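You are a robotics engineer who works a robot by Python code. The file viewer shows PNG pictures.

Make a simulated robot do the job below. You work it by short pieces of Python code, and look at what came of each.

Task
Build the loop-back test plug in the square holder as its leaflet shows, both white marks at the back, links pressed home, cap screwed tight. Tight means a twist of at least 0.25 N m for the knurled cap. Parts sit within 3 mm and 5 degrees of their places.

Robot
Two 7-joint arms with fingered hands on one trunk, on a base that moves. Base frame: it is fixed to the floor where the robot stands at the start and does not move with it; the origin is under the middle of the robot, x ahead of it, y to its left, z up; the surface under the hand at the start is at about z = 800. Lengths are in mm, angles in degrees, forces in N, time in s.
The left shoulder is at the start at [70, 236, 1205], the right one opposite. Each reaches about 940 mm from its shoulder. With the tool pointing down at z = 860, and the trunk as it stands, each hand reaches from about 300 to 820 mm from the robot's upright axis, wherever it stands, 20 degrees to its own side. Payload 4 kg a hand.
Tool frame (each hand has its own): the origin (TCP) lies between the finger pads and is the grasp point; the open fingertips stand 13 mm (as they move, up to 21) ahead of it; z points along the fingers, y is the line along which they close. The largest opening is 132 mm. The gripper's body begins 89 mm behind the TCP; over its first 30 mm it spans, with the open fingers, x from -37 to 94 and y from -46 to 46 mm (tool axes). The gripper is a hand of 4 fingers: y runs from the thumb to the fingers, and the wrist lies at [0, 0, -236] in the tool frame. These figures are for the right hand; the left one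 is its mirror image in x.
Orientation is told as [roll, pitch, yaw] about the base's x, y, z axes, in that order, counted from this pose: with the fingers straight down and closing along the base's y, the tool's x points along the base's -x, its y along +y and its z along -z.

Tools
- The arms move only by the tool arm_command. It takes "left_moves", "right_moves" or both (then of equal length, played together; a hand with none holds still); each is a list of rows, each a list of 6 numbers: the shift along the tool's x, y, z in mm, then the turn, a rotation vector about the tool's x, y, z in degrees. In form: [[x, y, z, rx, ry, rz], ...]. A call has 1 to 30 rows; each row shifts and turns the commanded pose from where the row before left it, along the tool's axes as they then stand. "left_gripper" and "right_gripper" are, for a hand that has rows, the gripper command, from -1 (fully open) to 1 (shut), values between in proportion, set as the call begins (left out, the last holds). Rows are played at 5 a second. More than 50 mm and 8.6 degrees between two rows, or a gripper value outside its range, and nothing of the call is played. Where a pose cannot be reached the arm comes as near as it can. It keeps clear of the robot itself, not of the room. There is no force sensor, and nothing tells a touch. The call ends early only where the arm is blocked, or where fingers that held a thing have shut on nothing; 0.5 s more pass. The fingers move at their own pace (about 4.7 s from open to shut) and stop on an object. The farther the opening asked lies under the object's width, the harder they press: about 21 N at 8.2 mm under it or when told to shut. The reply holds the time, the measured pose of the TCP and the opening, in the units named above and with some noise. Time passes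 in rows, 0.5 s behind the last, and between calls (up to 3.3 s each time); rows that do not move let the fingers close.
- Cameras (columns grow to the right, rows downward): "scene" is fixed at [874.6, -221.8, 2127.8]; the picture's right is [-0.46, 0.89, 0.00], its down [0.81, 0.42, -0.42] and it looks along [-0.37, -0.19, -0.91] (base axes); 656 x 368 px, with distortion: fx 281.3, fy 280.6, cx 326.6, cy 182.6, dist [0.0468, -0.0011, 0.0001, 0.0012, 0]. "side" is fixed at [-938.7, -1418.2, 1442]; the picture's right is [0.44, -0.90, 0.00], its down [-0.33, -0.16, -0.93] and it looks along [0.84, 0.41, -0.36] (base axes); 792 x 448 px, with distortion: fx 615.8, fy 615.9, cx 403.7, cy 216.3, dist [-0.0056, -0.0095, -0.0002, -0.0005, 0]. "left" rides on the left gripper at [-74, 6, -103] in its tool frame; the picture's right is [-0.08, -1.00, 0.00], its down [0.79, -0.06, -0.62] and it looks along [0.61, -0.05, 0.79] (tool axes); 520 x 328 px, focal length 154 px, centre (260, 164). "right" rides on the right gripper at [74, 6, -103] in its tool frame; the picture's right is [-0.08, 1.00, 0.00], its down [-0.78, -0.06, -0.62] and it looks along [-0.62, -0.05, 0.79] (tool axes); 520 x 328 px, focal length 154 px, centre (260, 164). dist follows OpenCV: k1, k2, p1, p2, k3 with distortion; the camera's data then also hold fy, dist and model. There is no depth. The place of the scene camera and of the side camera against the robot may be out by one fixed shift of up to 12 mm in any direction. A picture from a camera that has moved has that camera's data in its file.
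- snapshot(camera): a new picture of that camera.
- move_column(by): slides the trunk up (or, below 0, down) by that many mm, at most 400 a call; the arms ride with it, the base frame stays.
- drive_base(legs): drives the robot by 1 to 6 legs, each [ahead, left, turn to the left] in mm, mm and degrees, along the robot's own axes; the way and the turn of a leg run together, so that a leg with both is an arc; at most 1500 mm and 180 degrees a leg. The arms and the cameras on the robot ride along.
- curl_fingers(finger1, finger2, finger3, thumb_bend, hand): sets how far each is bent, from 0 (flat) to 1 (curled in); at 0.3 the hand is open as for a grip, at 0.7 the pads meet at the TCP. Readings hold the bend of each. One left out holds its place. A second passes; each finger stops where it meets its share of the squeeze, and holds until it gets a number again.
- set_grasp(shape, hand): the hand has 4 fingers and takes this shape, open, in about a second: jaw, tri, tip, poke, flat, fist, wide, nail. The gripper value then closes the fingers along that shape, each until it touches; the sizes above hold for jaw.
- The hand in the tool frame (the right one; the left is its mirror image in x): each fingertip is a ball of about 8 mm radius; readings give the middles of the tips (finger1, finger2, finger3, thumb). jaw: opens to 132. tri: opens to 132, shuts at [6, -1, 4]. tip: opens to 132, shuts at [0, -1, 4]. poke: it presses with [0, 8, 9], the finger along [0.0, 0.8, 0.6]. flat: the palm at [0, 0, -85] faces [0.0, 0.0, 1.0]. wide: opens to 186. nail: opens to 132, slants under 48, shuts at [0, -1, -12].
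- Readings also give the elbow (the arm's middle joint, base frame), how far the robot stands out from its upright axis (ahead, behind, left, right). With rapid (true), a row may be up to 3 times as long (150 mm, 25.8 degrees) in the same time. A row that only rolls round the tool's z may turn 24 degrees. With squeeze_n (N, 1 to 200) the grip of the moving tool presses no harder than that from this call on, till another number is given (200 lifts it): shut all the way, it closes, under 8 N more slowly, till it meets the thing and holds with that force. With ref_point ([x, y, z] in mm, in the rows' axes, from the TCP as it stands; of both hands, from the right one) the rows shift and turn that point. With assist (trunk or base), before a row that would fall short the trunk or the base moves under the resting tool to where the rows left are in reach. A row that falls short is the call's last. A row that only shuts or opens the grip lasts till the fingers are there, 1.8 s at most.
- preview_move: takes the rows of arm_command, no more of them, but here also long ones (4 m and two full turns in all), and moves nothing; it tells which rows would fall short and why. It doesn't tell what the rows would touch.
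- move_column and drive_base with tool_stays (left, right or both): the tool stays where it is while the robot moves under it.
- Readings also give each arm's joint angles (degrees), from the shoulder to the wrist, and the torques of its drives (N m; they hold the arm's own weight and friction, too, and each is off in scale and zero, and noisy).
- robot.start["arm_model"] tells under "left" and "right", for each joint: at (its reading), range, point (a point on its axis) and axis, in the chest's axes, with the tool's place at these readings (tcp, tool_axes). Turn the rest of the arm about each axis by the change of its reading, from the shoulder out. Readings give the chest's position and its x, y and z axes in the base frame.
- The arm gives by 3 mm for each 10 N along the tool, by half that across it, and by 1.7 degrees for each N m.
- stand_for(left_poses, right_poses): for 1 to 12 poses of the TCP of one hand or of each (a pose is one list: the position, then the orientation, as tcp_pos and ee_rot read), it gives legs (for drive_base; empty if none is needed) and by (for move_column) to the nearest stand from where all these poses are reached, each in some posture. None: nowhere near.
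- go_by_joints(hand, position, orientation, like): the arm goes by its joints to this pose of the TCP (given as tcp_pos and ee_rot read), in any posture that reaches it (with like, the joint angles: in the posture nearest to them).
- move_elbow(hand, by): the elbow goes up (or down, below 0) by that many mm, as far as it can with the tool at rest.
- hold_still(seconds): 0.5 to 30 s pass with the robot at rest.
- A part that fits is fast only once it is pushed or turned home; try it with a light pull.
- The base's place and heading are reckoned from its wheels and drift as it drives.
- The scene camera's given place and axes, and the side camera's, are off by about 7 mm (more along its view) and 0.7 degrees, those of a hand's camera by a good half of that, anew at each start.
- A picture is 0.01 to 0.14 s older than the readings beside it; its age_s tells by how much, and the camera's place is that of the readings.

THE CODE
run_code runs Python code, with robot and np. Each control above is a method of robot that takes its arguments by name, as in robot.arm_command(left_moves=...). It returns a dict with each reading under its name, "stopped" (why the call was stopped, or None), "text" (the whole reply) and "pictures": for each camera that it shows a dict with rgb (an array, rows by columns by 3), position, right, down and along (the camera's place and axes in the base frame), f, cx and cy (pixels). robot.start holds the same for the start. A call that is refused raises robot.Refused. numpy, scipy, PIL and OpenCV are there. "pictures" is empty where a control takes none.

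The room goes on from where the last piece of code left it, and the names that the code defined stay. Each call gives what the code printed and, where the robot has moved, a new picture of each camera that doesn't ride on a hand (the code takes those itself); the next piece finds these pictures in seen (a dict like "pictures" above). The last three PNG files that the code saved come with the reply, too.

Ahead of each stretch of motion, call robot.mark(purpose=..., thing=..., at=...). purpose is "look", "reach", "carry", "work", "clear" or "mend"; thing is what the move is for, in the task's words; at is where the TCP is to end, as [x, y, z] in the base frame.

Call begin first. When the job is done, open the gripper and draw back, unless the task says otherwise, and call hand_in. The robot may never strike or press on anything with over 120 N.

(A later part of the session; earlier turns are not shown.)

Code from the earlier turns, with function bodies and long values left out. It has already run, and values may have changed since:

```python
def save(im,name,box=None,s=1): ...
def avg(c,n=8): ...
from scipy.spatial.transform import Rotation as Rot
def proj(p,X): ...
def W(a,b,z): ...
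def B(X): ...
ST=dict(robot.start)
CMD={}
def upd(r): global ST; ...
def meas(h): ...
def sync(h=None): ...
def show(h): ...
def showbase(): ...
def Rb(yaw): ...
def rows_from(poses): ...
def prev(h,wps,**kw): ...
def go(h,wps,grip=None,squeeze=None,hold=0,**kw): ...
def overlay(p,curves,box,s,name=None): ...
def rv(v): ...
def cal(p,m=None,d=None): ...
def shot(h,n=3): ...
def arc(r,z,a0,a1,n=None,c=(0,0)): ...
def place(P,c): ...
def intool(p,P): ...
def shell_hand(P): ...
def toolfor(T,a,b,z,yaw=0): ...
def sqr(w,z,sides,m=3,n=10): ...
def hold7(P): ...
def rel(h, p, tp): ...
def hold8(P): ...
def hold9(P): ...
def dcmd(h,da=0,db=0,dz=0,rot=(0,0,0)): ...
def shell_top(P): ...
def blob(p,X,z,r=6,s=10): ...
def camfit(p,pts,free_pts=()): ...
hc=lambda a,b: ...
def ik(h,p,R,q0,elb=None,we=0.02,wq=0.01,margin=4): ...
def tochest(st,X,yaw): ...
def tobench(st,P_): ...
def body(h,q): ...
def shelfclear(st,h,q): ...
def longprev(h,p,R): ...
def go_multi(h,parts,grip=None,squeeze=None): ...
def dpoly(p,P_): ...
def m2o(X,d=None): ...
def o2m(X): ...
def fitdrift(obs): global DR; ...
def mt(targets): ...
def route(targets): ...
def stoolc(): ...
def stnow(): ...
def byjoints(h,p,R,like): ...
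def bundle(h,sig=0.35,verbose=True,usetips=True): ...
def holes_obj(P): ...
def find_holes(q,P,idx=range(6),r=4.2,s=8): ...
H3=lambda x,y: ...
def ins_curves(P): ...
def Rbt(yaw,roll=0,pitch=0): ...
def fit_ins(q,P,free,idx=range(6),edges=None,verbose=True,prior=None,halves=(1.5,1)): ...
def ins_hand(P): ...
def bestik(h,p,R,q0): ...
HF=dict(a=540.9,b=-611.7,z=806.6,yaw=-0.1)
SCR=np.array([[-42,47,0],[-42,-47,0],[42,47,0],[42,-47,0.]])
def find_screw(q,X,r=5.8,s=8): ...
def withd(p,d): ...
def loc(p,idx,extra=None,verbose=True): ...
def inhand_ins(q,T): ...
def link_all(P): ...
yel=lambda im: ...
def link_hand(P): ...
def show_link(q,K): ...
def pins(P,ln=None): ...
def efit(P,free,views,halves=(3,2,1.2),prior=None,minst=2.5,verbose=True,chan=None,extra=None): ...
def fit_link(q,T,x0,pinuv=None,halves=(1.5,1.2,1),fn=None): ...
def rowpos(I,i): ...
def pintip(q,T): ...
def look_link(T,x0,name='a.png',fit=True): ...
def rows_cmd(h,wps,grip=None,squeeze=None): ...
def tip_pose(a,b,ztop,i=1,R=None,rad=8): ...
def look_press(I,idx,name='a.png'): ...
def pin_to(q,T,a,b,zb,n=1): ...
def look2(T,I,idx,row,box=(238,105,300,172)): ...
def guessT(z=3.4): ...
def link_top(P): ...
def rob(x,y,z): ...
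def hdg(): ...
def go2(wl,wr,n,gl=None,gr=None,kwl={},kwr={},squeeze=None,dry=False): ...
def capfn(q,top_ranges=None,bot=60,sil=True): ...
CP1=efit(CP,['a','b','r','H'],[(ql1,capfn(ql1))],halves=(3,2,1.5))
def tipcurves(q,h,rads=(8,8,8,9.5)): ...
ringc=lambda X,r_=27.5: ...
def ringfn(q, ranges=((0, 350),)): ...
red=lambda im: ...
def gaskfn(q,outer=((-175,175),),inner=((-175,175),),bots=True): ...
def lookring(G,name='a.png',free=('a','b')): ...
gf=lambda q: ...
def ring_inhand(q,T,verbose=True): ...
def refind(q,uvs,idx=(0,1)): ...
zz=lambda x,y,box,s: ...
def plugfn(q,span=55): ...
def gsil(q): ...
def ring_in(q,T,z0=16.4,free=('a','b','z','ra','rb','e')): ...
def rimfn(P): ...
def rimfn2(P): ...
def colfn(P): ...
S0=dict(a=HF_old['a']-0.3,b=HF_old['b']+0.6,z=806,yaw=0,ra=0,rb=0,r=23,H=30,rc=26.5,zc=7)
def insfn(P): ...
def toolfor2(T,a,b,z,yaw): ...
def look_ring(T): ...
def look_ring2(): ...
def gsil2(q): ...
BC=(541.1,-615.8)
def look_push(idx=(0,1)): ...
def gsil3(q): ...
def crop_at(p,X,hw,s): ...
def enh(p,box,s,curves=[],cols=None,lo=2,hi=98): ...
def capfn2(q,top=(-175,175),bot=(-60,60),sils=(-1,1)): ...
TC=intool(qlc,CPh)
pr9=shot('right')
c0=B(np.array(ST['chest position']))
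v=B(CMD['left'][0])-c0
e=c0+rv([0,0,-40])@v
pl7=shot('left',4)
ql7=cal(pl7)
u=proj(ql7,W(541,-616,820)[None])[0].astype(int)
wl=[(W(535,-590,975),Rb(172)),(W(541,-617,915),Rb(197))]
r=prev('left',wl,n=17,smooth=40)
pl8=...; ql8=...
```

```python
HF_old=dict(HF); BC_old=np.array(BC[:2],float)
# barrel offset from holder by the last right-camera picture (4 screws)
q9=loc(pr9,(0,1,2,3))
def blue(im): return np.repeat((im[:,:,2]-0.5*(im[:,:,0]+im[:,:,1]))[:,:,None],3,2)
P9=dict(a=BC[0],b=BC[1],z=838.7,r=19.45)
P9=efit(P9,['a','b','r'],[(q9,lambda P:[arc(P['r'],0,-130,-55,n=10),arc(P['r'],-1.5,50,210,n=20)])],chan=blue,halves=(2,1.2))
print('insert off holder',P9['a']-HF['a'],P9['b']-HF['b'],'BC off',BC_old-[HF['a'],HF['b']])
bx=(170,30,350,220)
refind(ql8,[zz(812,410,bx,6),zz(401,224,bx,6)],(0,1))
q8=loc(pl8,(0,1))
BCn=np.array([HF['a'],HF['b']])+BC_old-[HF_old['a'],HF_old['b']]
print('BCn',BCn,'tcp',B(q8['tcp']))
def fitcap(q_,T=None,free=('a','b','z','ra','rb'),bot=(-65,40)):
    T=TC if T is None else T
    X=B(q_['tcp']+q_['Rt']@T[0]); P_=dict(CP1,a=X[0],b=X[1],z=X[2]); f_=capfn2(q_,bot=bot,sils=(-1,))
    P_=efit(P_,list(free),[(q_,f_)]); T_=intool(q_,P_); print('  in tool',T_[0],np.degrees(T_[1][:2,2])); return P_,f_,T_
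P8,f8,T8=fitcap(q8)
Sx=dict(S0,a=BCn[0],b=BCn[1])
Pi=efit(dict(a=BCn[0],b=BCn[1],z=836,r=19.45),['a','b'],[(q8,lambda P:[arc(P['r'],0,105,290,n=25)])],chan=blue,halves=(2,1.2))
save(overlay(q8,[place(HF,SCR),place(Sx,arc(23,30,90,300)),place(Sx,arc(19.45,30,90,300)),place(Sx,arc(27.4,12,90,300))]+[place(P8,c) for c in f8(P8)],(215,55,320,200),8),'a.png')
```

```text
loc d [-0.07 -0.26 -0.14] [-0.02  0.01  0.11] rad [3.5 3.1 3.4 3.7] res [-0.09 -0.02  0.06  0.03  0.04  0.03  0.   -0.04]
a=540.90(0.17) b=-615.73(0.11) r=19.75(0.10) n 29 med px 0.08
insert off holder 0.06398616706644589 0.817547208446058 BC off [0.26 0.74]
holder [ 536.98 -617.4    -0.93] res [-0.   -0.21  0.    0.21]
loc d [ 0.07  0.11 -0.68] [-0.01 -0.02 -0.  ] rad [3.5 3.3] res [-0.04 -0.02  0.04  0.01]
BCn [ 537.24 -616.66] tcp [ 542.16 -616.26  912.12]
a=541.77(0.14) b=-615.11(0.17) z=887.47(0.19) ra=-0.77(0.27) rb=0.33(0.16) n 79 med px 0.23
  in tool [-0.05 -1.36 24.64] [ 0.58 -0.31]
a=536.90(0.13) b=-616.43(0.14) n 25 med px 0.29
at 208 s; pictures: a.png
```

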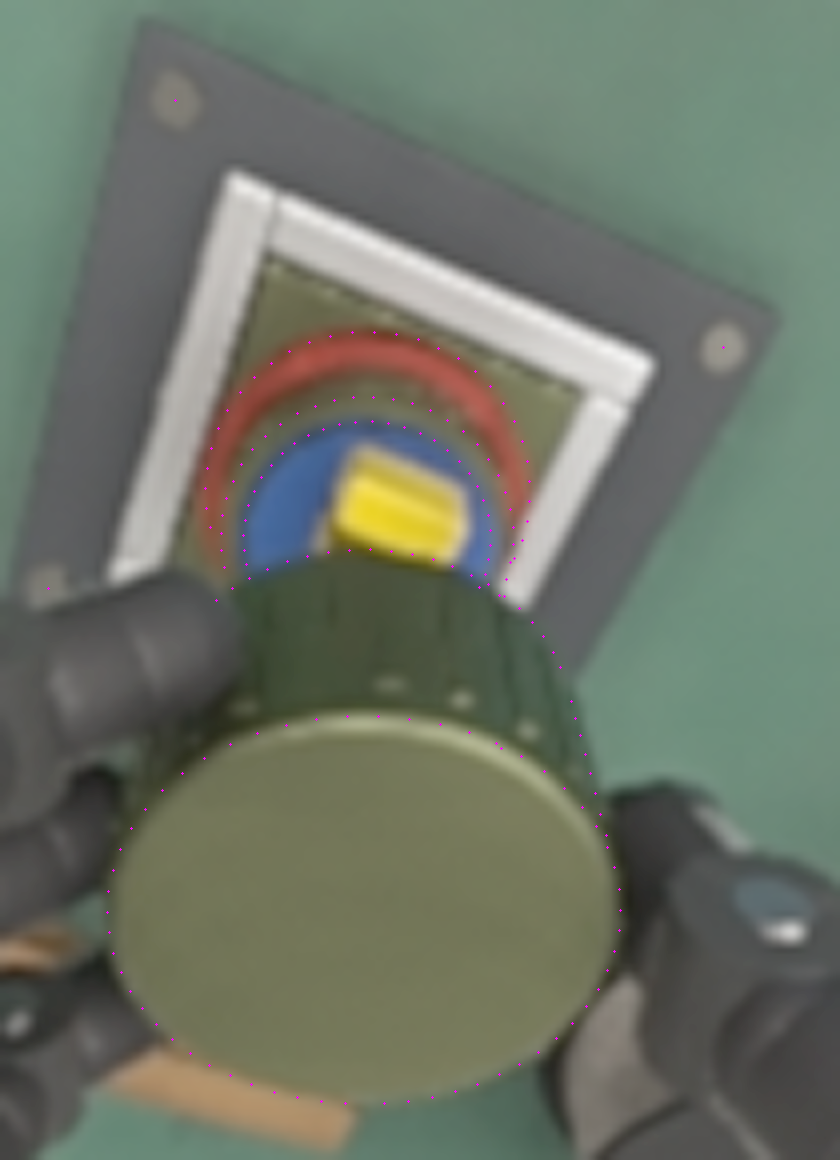

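```python
BC=np.array([537.1,-616.6])
up=np.array([np.radians(0.6),0,-1.]); up/=np.linalg.norm(up); Rc_=np.column_stack([np.cross([0,-1,0],up),[0,-1,0],up])
TC=(np.array([-0.12,-1.3,24.65]),Rc_)
w1=rel('left',q8,toolfor2(TC,BC[0],BC[1],864,207)); w2=rel('left',q8,toolfor2(TC,BC[0],BC[1],841.5,207))
robot.mark(purpose='carry',thing='knurled cap',at=w2[0].tolist())
go('left',[w1,w2],n=6,step=10,rstep=5,smooth=5); show('left')
def look_cap(idx=(0,1),bot=(-65,40),pic=True,n=5):
    p_=shot('left',n)
    try: q_=loc(p_,idx)
    except Exception as e: q_=cal(p_); print('no loc',e)
    X=B(q_['tcp']+q_['Rt']@TC[0]); print('tcp',B(q_['tcp']),'cmd',B(CMD['left'][0]),'cap by grip',X-[BC[0],BC[1],0])
    P_,f_,T_=fitcap(q_,bot=bot); print('  cap off',round(P_['a']-BC[0],2),round(P_['b']-BC[1],2),'z',round(P_['z'],2))
    Sx=dict(S0,a=BC[0],b=BC[1])
    if pic:
        save(overlay(q_,[place(HF,SCR),place(Sx,arc(27.4,12,0,360))]+[place(P_,c) for c in f_(P_)],(185,50,345,200),7),'a.png')
        overlay(avg('side',4),[],(360,220,415,272),16,'b.png')
    return q_,P_
qc1,Pc1=look_cap()
```

```text
err [ 1.6   0.83 -0.93] [ 0.08 -0.13 -0.02]
left t 209.2 bench [ 538.01 -617.72  868.1 ] rot [-0.4, 0.7, -174.1] gap 41.4 
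  q [119.7, 4.8, -115.9, 88.5, -68.5, 30.1, 163.5] tau [19.96, 3.28, 7.23, -6.23, 0.26, -0.12, -0.16] 
  elbow [ 641.57 -354.53 1249.9 ] chest [ 228.46 -187.48 1089.2 ] tips [[-22.7, 20.5, 4.9], [0.5, 30.8, 4.2], [22.9, 21.9, 5.5], [0.2, -34.4, 3.5]]
loc d [-1.27  0.52 -0.19] [0.02 0.04 0.07] rad [3.5 3.2] res [ 0.03 -0.04 -0.    0.02]
tcp [ 536.74 -617.21  867.91] cmd [ 536.41 -618.56  869.03] cap by grip [ -0.87   0.77 843.26]
a=536.55(0.16) b=-615.69(0.18) z=843.24(0.17) ra=0.26(0.27) rb=-0.29(0.17) n 77 med px 0.22
  in tool [ 0.23 -1.29 24.68] [ 0.3  -0.25]
  cap off -0.55 0.91 z 843.24
at 209 s; pictures: scene, side, a.png, b.png
```

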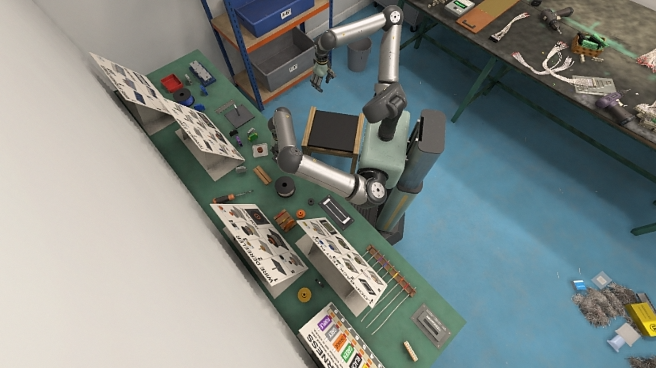

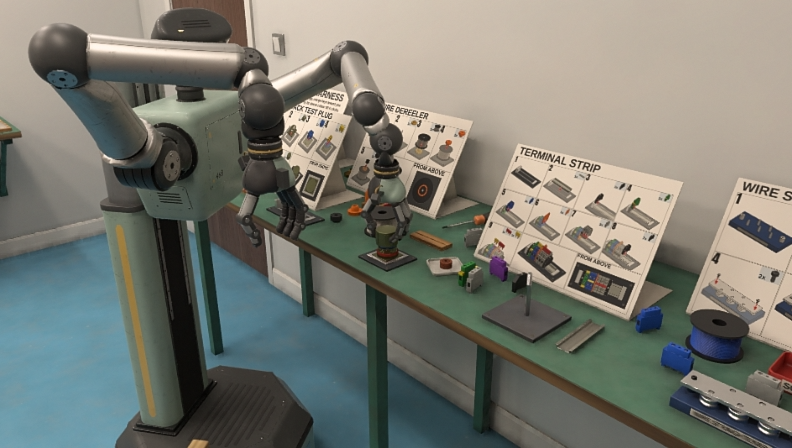

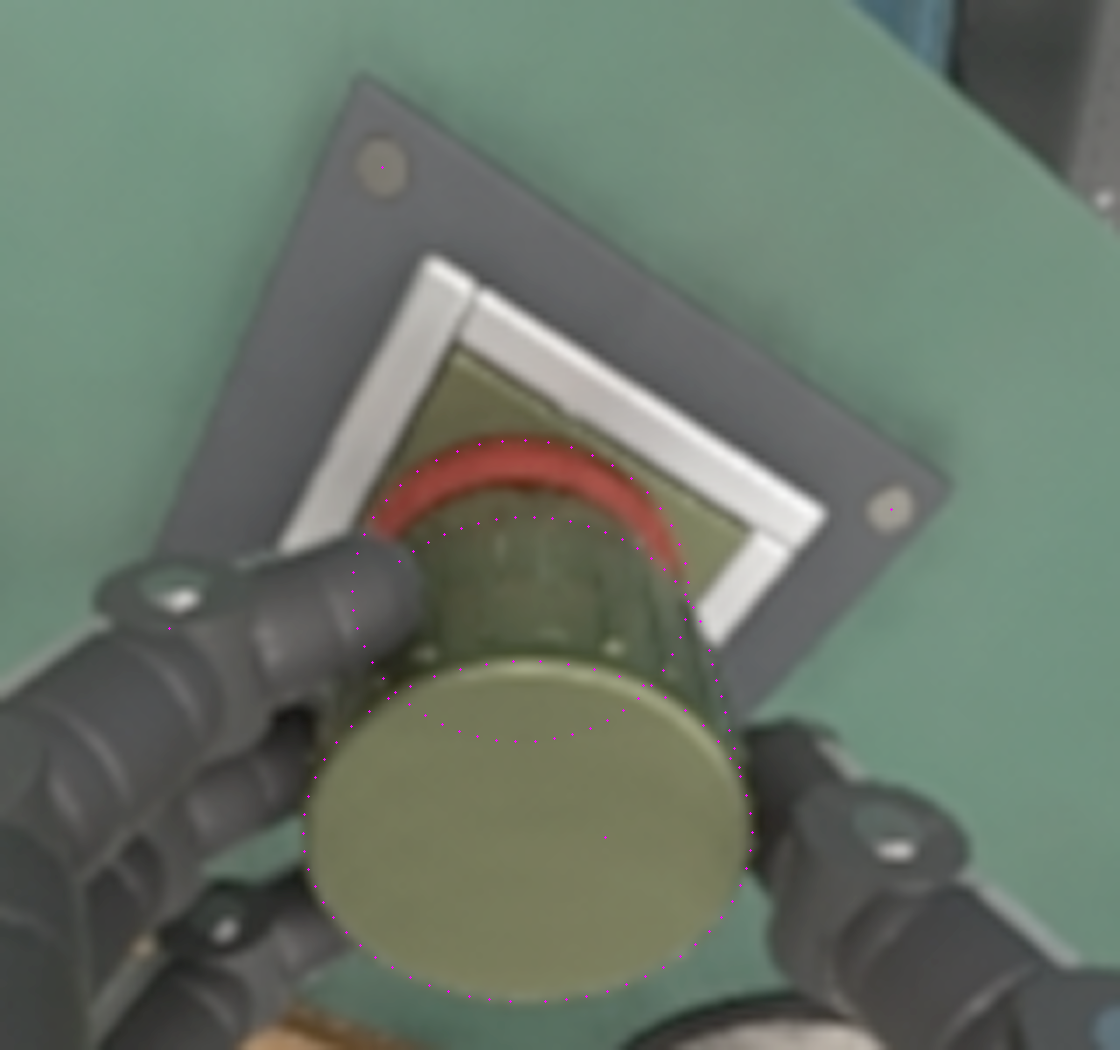

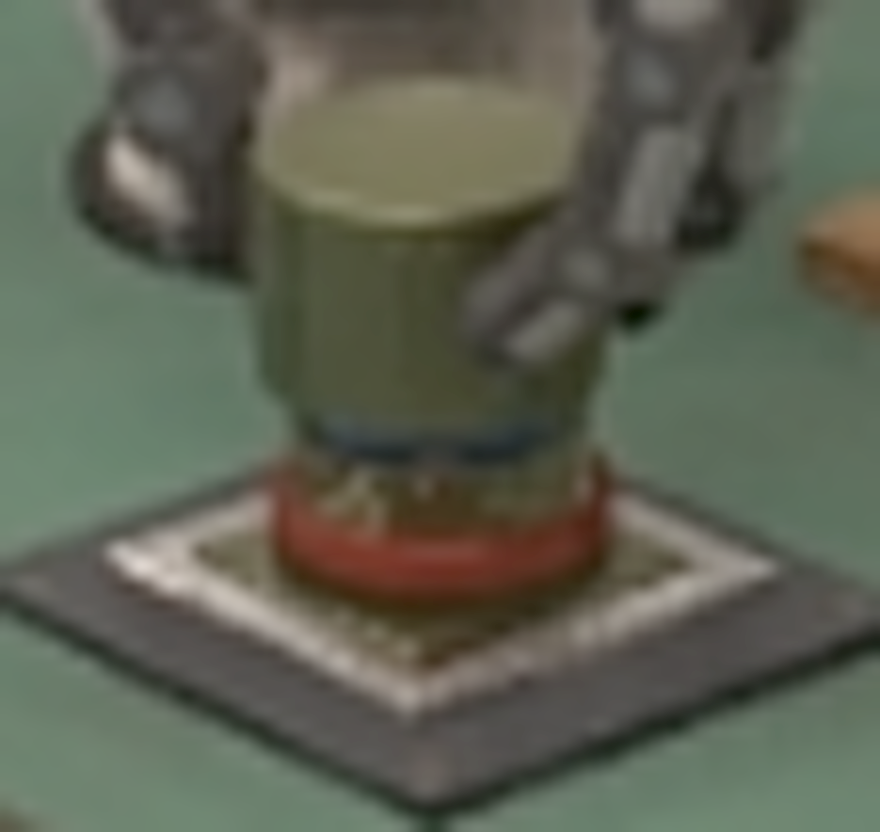

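```python
def taus(n=8,h='left'):
    T=[];Q=[]
    for i in range(n):
        r=robot.snapshot(camera=h)
        if h+'_joint torques' in r: T.append(r[h+'_joint torques']); Q.append(r[h+'_joint angles'])
    if not T: return None
    T=np.array(T); return T.mean(0),T.std(0)
t0_=taus(); print(t0_)
w1=dcmd('left',0.7,-0.9,-4); w2=dcmd('left',0.7,-0.9,-10.5)
robot.mark(purpose='carry',thing='knurled cap',at=w2[0].tolist())
go('left',[w1,w2],n=4,step=3); show('left'); print(taus())
qc2,Pc2=look_cap()
```

```text
None
err [ 2.27  0.12 -1.43] [ 0.08 -0.13 -0.12]
left t 210.4 bench [ 539.38 -619.34  857.1 ] rot [-0.4, 0.7, -174.2] gap 41.4 
  q [118.5, 4.7, -116.3, 88.2, -68.0, 29.1, 163.4] tau [20.54, 2.12, 7.39, -5.96, 0.2, -0.19, -0.15] 
  elbow [ 642.79 -354.38 1244.9 ] chest [ 228.42 -187.39 1089.2 ] tips [[-22.7, 20.5, 4.9], [0.5, 30.8, 4.2], [22.9, 21.9, 5.5], [0.2, -34.4, 3.5]]
None
loc d [-0.91  0.61 -0.05] [0.02 0.02 0.02] rad [3.5 3.1] res [ 0.02 -0.02  0.    0.01]
tcp [ 538.47 -618.73  857.05] cmd [ 537.11 -619.46  858.53] cap by grip [  0.85  -0.73 832.41]
a=536.18(0.16) b=-618.36(0.17) z=833.97(0.18) ra=-0.24(0.28) rb=1.37(0.18) n 80 med px 0.29
  in tool [-2.15 -1.19 23.06] [ 2.01 -0.02]
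  cap off -0.92 -1.76 z 833.97
at 210 s; pictures: scene, side, a.png, b.png
```

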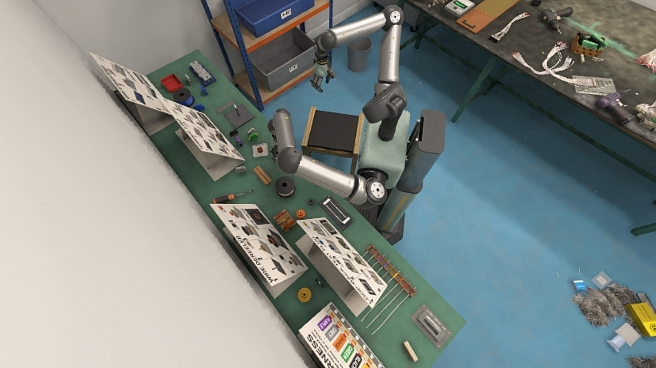

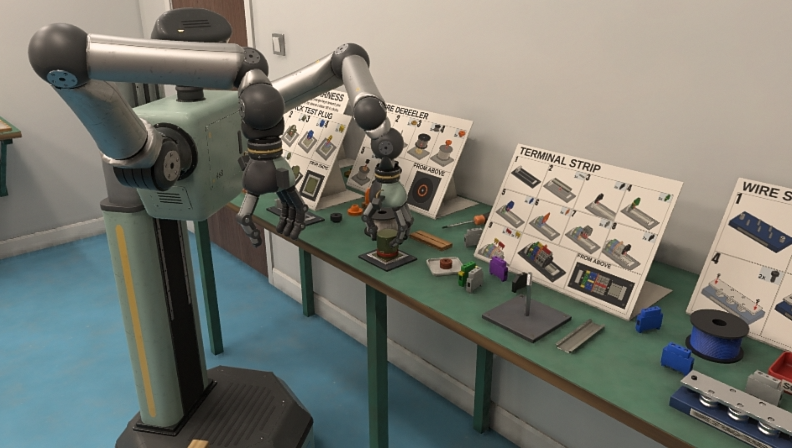

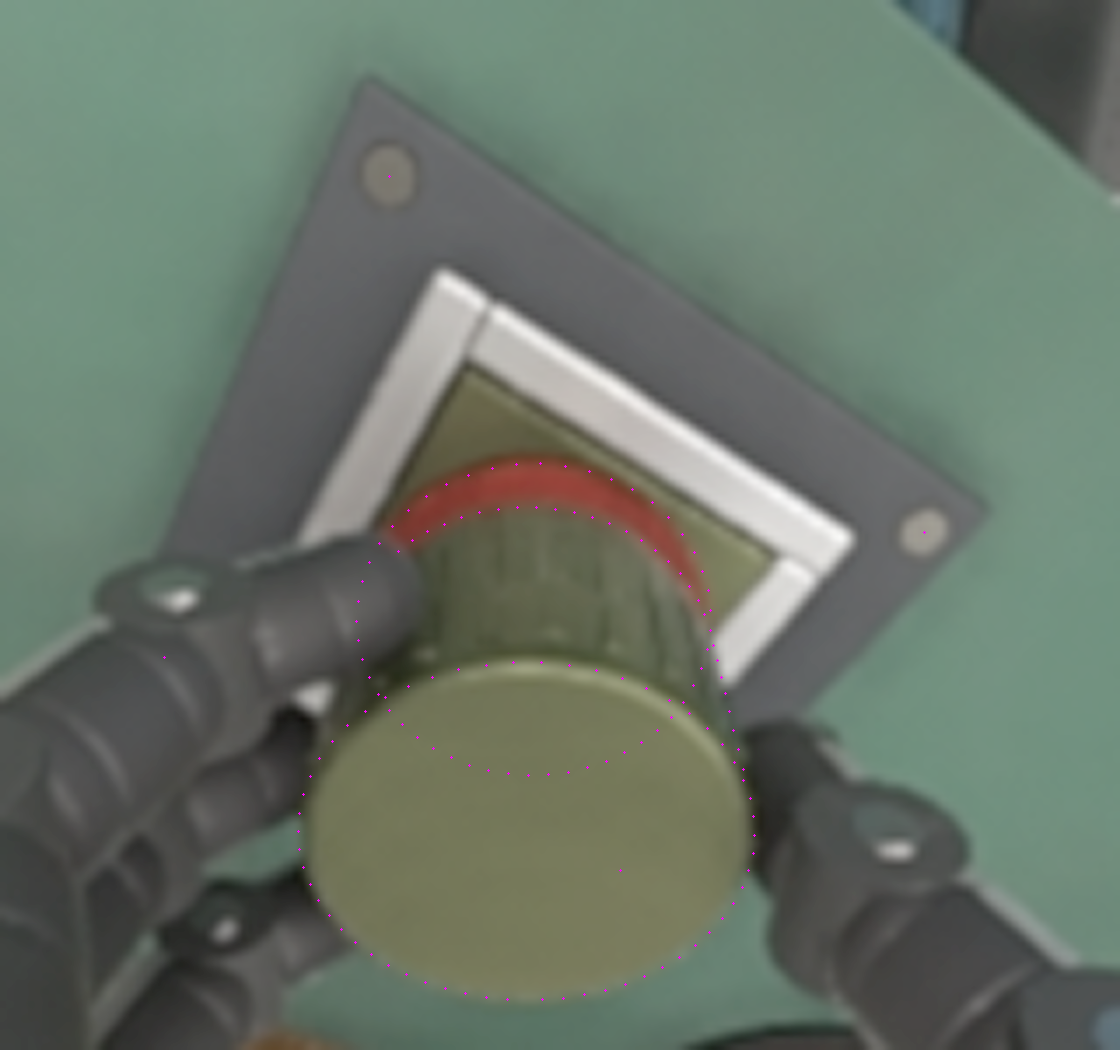

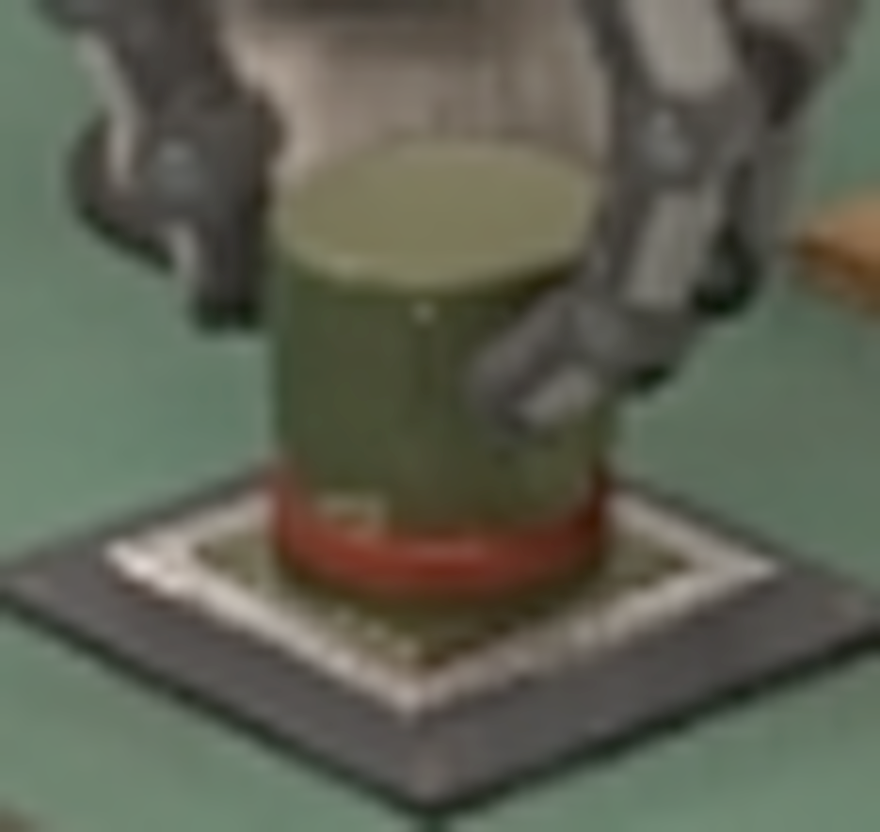

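```python
w2=dcmd('left',-0.4,0.35,-5)
robot.mark(purpose='carry',thing='knurled cap',at=w2[0].tolist())
go('left',[w2],n=2); show('left')
qc3,Pc3=look_cap(bot=None)
```

```text
err [ 1.69 -1.04  2.17] [-0.11 -0.15 -0.02]
left t 210.9 bench [ 538.4  -620.14  855.7 ] rot [-0.2, 0.7, -174.1] gap 41.5 
  q [118.1, 4.8, -116.2, 88.4, -67.8, 28.5, 163.7] tau [17.49, 0.95, 6.13, -5.84, 0.51, -0.14, -0.19] 
  elbow [ 643.36 -359.2  1240.8 ] chest [ 228.28 -187.01 1089.3 ] tips [[-22.7, 20.5, 4.9], [0.5, 30.8, 4.2], [22.9, 21.9, 5.5], [0.3, -32.8, 2.9]]
loc d [-0.84  1.88 -1.16] [ 0.01 -0.01  0.05] rad [3.5 3.1] res [-0.   -0.07  0.04  0.05]
tcp [ 537.56 -618.26  854.54] cmd [ 536.71 -619.11  853.53] cap by grip [ -0.01  -0.33 829.9 ]
a=538.93(0.34) b=-616.72(0.28) z=829.27(0.27) ra=-0.64(0.34) rb=-1.59(0.31) n 61 med px 0.18
  in tool [ 1.61 -0.65 25.3 ] [-0.43 -1.51]
  cap off 1.83 -0.12 z 829.27
at 211 s; pictures: scene, side, a.png, b.png
```

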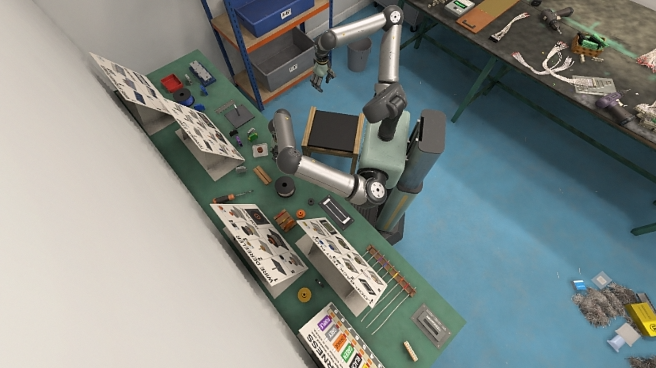

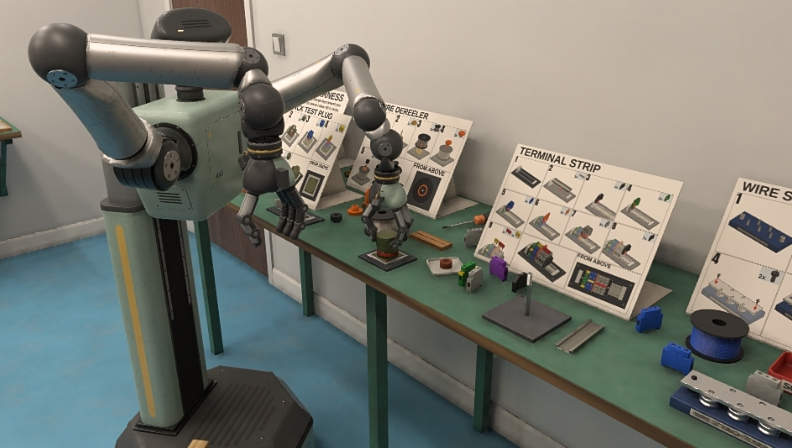

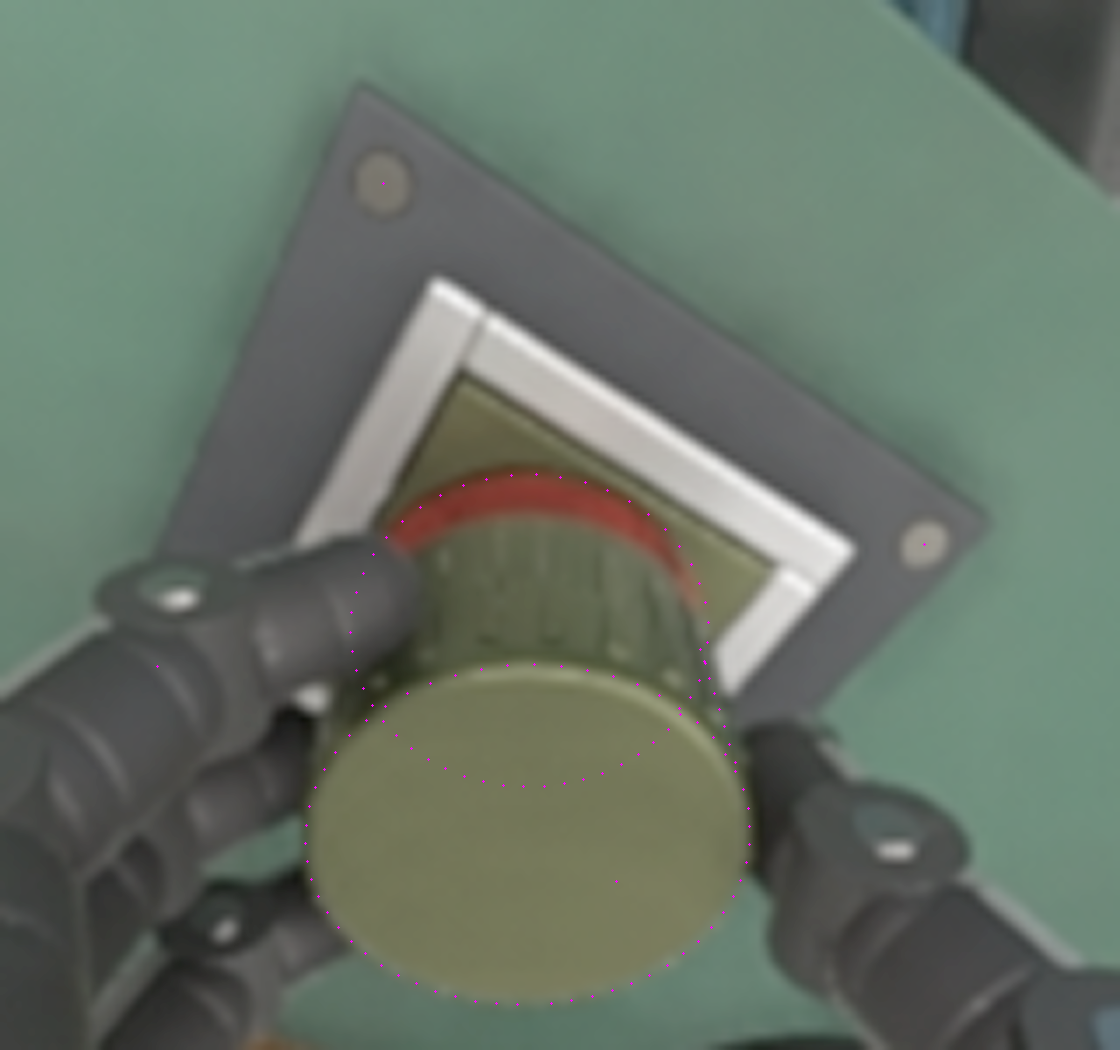

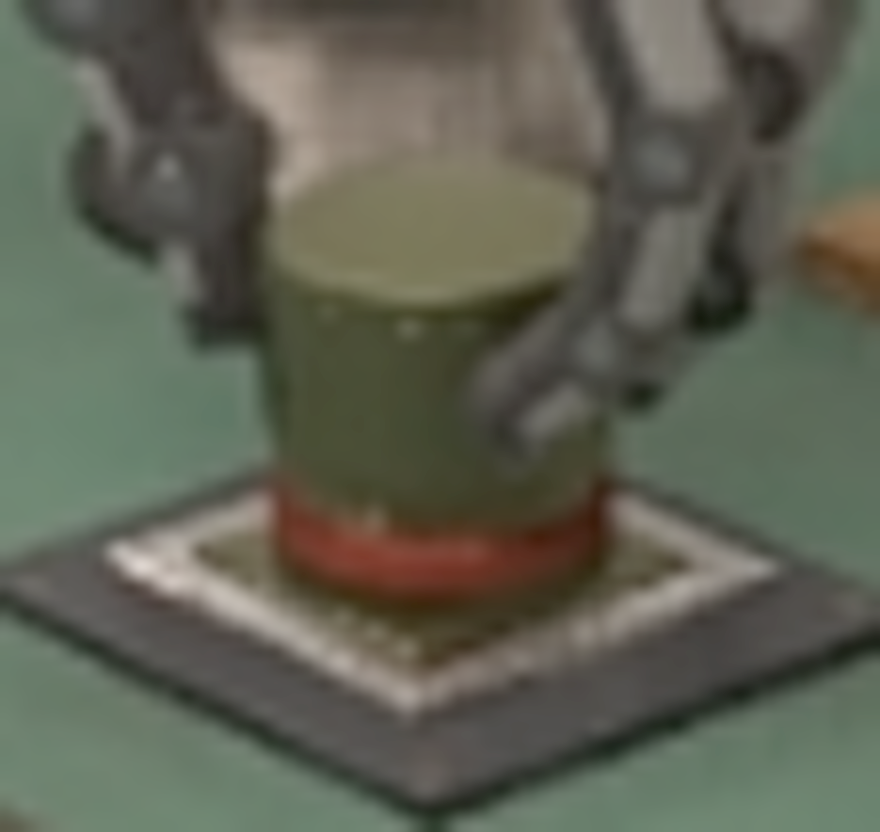

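```python
def screw(deg,dz,n,da=0,db=0,**kw):
    p0,R0_=CMD['left']; c=p0+R0_@TC[0]
    u=np.linspace(0,1,n+1)
    if n>=4: u=u-0.3*np.sin(2*np.pi*u)/(2*np.pi)
    ps=[]
    for t in u:
        Rz=rv([0,0,-deg*t]); ps.append((c+Rz@(p0-c)+W(da,db,dz)*t,Rz@R0_))
    rows=rows_from(ps)
    if kw.pop('dry',False): print(robot.preview_move(left_moves=rows)['text']); return
    robot.mark(purpose='work',thing='knurled cap',at=ps[-1][0].tolist())
    r=upd(robot.arm_command(left_moves=rows,**kw)); CMD['left']=ps[-1]
    p,R=meas('left'); print('err',B(p-CMD['left'][0]),Rot.from_matrix(R@CMD['left'][1].T).as_rotvec(degrees=True))
    if r.get('stopped'): print(r['text']); sync('left')
    show('left'); return r
screw(95,-0.8,15)
qc4,Pc4=look_cap(idx=(0,2),bot=None)
```

```text
err [ 3.31 -0.03  0.57] [-0.24 -0.17  0.08]
left t 214.3 bench [ 538.09 -618.23  853.3 ] rot [-0.5, 0.8, 91.0] gap 42.0 
  q [127.8, 0.5, -130.0, 93.3, -48.7, 34.7, 78.6] tau [16.76, 1.76, 4.5, -5.14, 0.73, -0.15, -0.27] 
  elbow [ 611.72 -349.06 1289.4 ] chest [ 228.06 -186.99 1090.4 ] tips [[-23.4, 19.7, 5.0], [0.5, 30.8, 4.2], [22.9, 21.9, 5.5], [0.3, -32.8, 2.9]]
loc d [-2.69  0.45  0.53] [0.05 0.04 0.04] rad [3.4 3.6] res [-0.06 -0.04  0.02  0.03]
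tcp [ 535.4  -617.77  853.83] cmd [ 534.78 -618.19  852.73] cap by grip [ -0.24  -0.81 829.19]
a=536.82(0.25) b=-617.40(0.39) z=829.28(0.29) ra=0.08(0.33) rb=0.19(0.32) n 63 med px 0.22
  in tool [-0.14 -1.27 24.56] [ 0.91 -0.58]
  cap off -0.28 -0.8 z 829.28
at 214 s; pictures: scene, side, a.png, b.png
```

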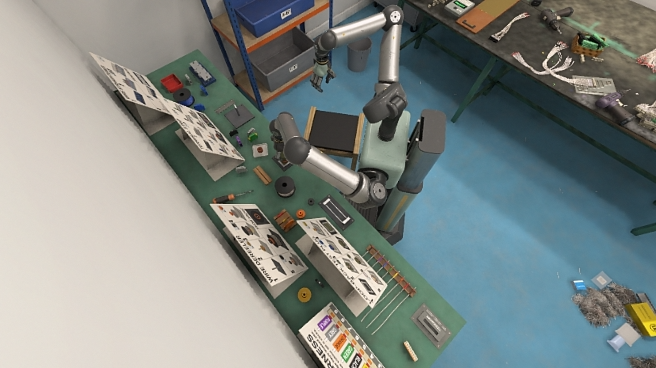

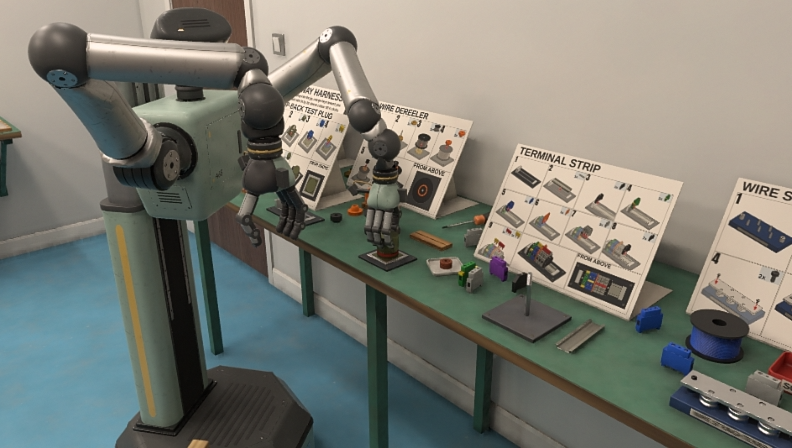

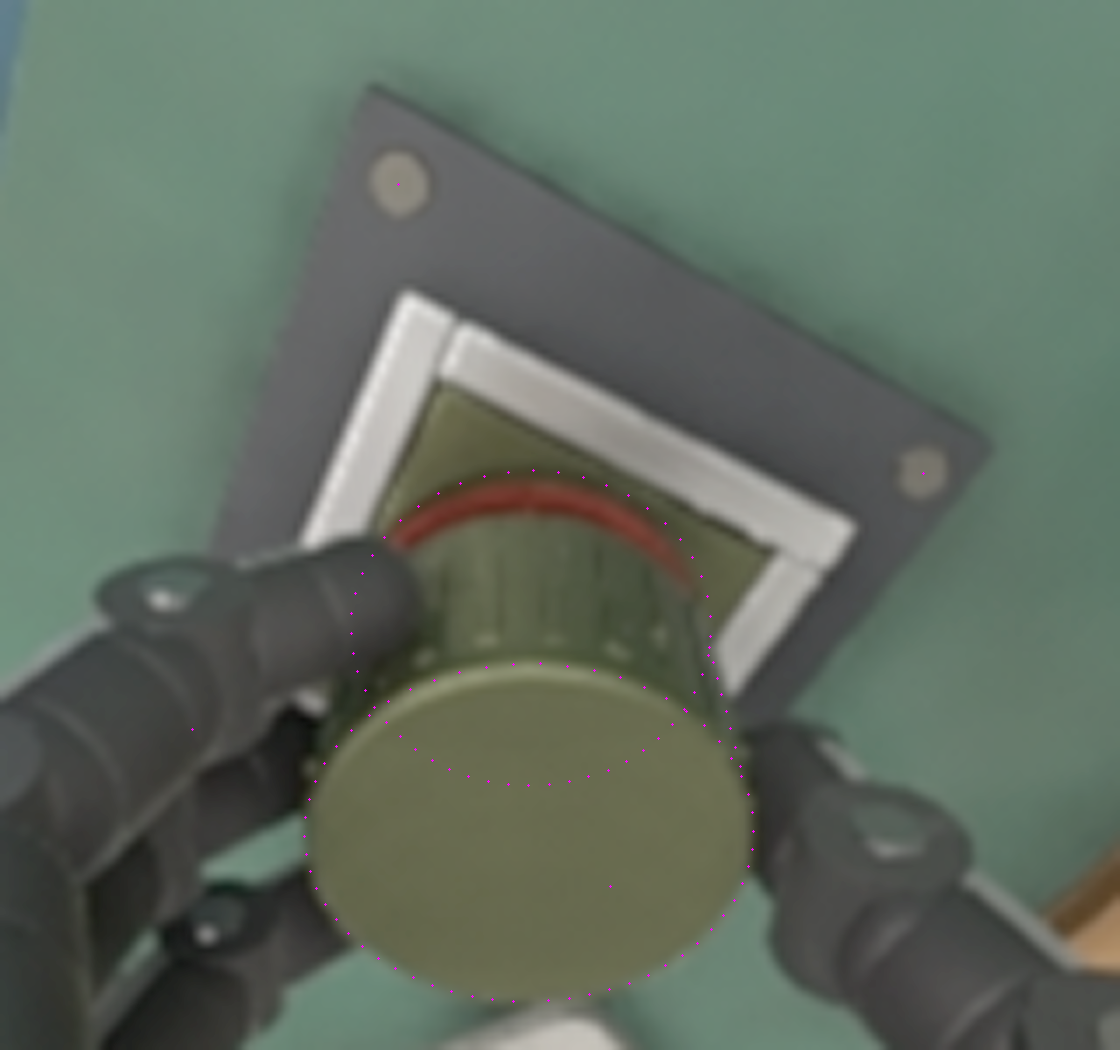

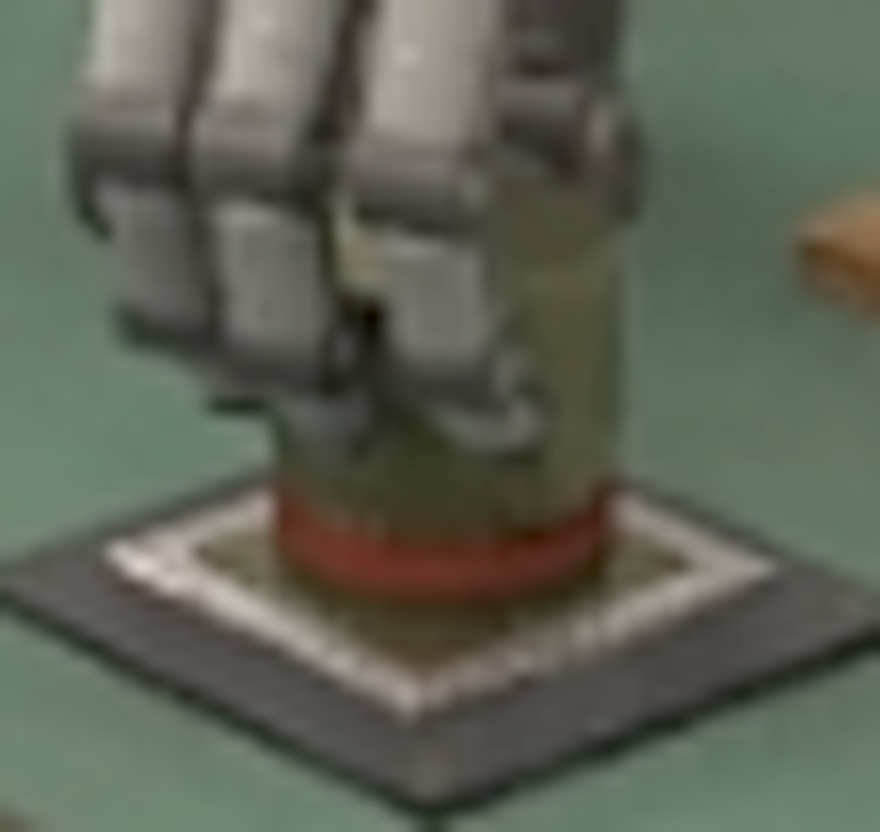

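```python
screw(135,-1.0,15,da=0.2,db=0.5)
TURN=230
def vis_idx():
    p_=cal(shot('left',1)); uv=proj(p_,place(HF,SCR)); o=np.argsort(uv[:,1]); print(np.round(uv)); return tuple(sorted(o[:2].tolist()))
qc5,Pc5=look_cap(idx=vis_idx(),bot=None)
```

```text
err [ 2.47 -1.48  1.07] [-0.09  0.    0.48]
left t 217.6 bench [ 539.51 -617.47  852.8 ] rot [-0.4, 0.5, -43.6] gap 41.9 
  q [127.2, 1.5, -129.8, 92.9, -48.8, 35.5, -57.1] tau [15.74, 1.72, 4.03, -5.26, 0.35, 0.3, -0.35] 
  elbow [ 617.19 -346.   1283.8 ] chest [ 229.65 -186.38 1089.5 ] tips [[-23.4, 19.7, 5.0], [0.5, 30.8, 4.2], [23.4, 21.3, 5.2], [0.3, -32.8, 2.9]]
[[236. 175.]
 [306. 157.]
 [203. 118.]
 [294.  87.]]
loc d [-1.89  1.85 -0.33] [ 0.06  0.04 -0.01] rad [3.6 3.5] res [ 0.02 -0.01 -0.04  0.04]
tcp [ 537.63 -615.61  852.47] cmd [ 537.04 -615.99  851.73] cap by grip [ -0.15  -0.32 827.83]
a=535.60(0.38) b=-616.65(0.22) z=827.17(0.27) ra=-0.62(0.32) rb=-1.14(0.33) n 58 med px 0.24
  in tool [ 1.23 -1.57 25.33] [ 1.85 -0.25]
  cap off -1.5 -0.05 z 827.17
at 218 s; pictures: scene, side, a.png, b.png
```

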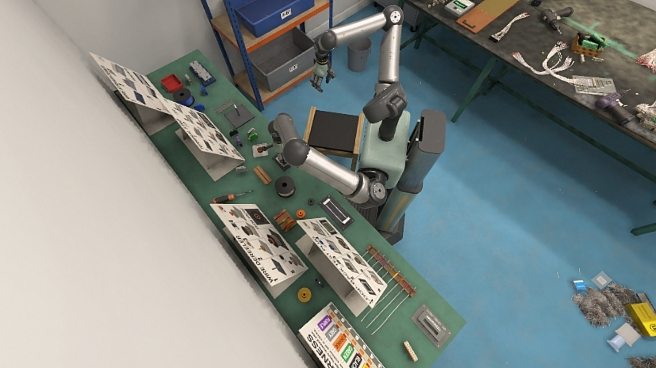

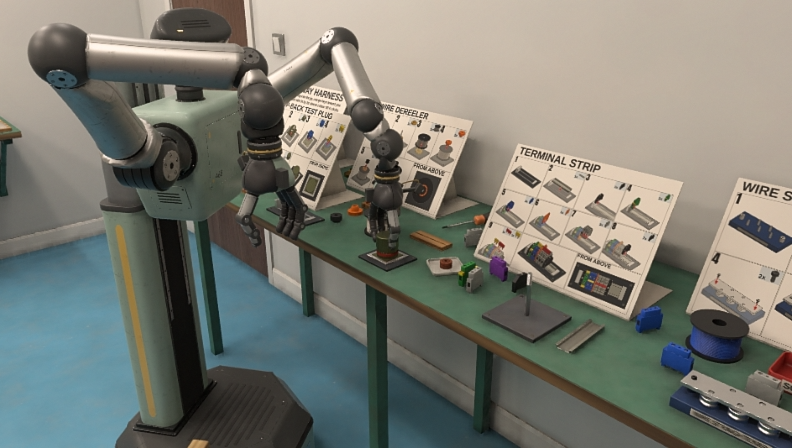

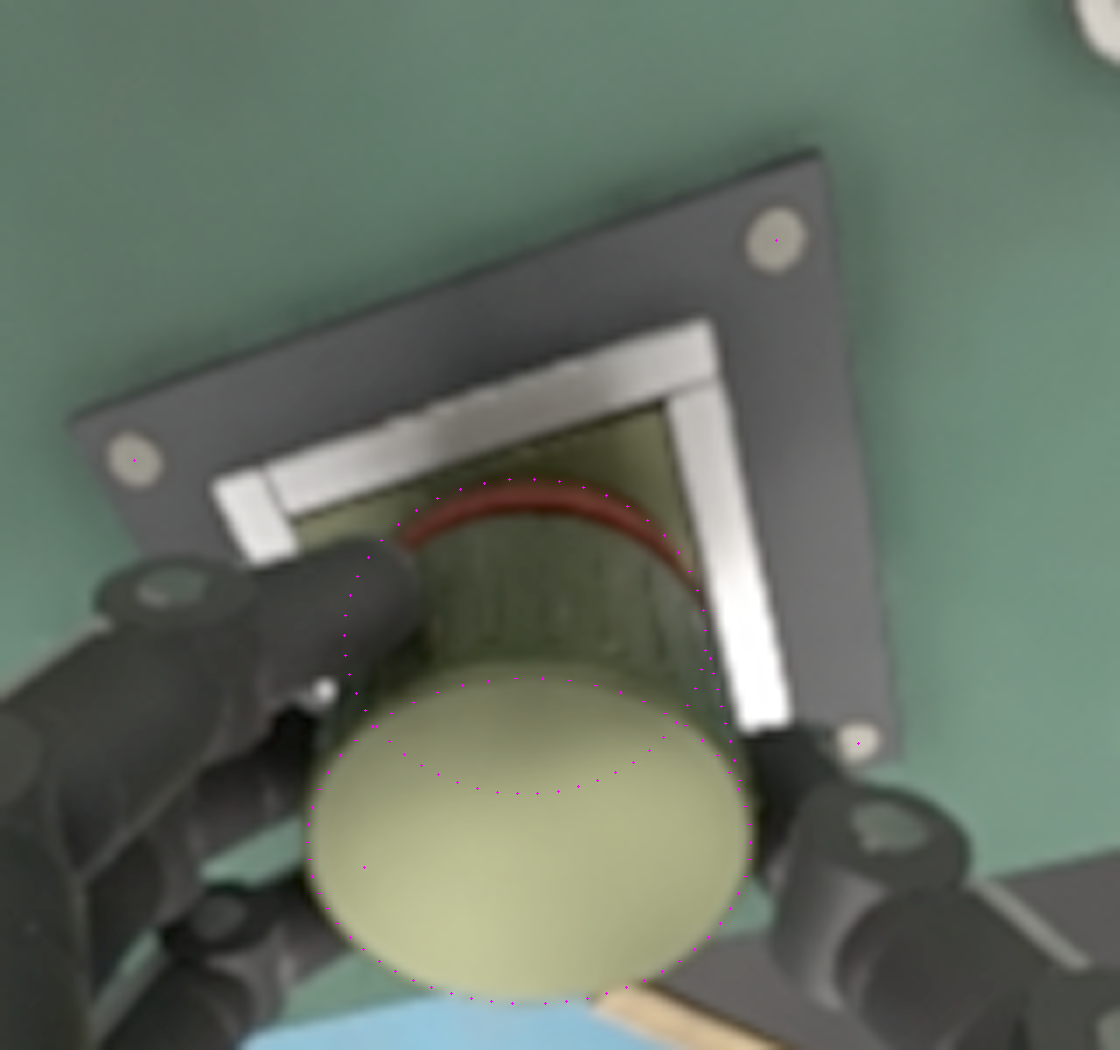

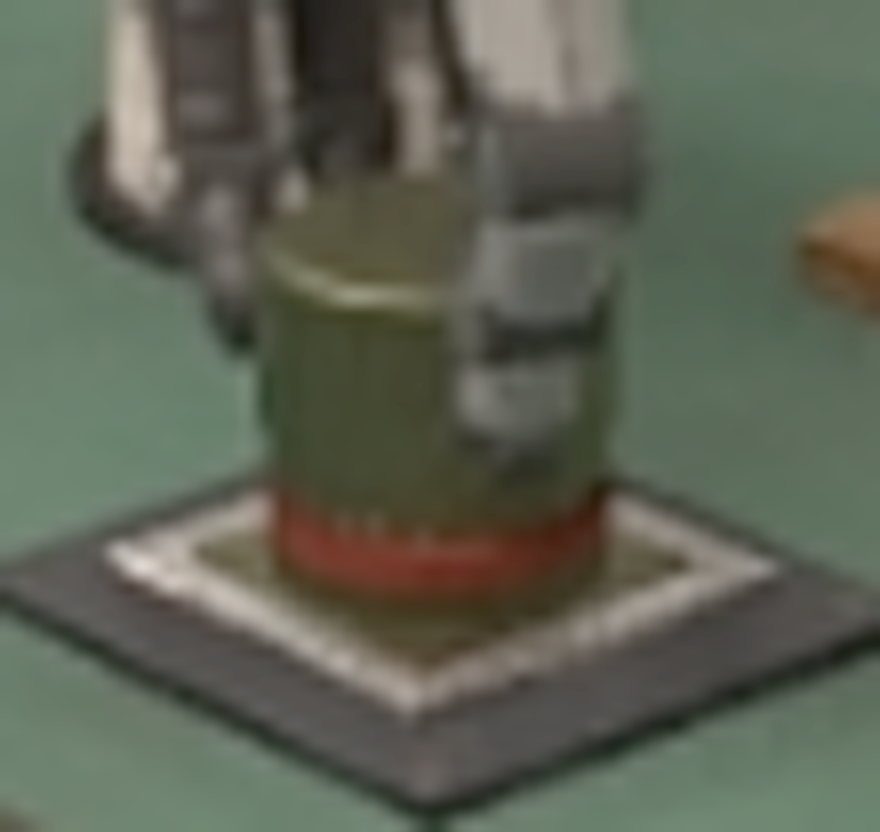

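```python
for d in (50,28,27):
    r=screw(d,-d*3.0/360,6 if d>40 else 4); TURN+=d
    if r.get('stopped') or ST['left_joint torques'][6]<-0.62: break
print('turned',TURN)
qc6,Pc6=look_cap(idx=vis_idx(),bot=None)
```

```text
err [ 1.47 -0.93  0.99] [-0.26  0.09  0.08]
left t 219.2 bench [ 539.25 -617.89  852.3 ] rot [-0.4, 0.3, -94.0] gap 41.9 
  q [127.2, 0.9, -130.1, 92.2, -48.9, 36.1, -107.6] tau [15.99, 1.13, 3.65, -5.34, 0.21, -0.06, -0.27] 
  elbow [ 616.28 -347.53 1282.6 ] chest [ 229.52 -186.32 1089.1 ] tips [[-22.6, 20.6, 5.2], [0.5, 30.8, 4.2], [23.6, 22.1, 4.7], [0.3, -32.8, 2.9]]
err [2.88 0.63 2.12] [-0.29  0.03  0.58]
left t 220.5 bench [ 540.64 -617.04  853.2 ] rot [-0.2, 0.3, -121.5] gap 41.9 
  q [128.5, -0.3, -131.9, 92.6, -46.5, 36.9, -133.7] tau [16.94, 0.97, 3.33, -5.32, -0.09, 0.66, -0.21] 
  elbow [ 607.13 -351.9  1292.1 ] chest [ 229.98 -186.68 1089.  ] tips [[-22.6, 20.6, 5.2], [0.5, 30.8, 4.2], [23.6, 22.1, 4.7], [0.3, -32.8, 2.9]]
err [ 0.63 -1.27  1.14] [-0.12 -0.24  0.38]
left t 221.7 bench [ 538.06 -619.53  852.  ] rot [-0.1, 0.7, -148.7] gap 41.9 
  q [131.3, -3.0, -136.4, 93.1, -40.1, 38.9, -157.4] tau [16.68, 2.25, 2.61, -5.61, 0.1, 0.11, -0.3] 
  elbow [ 592.53 -348.72 1299.3 ] chest [ 229.44 -186.68 1089.  ] tips [[-22.6, 20.6, 5.2], [0.5, 30.8, 4.2], [23.6, 22.1, 4.7], [0.3, -32.8, 2.9]]
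turned 335
[[312. 151.]
 [272.  75.]
 [254. 178.]
 [203. 125.]]
loc d [-0.33  1.18  0.3 ] [ 0.02 -0.02  0.08] rad [3.3 3.6] res [-0.   -0.02  0.03  0.05]
tcp [ 537.73 -618.35  852.3 ] cmd [ 537.42 -618.25  850.86] cap by grip [ -0.31  -0.78 827.65]
a=536.41(0.29) b=-617.44(0.36) z=828.38(0.29) ra=-0.07(0.32) rb=0.46(0.35) n 64 med px 0.30
  in tool [-0.4  -1.57 23.92] [1.09 0.24]
  cap off -0.69 -0.84 z 828.38
at 222 s; pictures: scene, side, a.png, b.png
```

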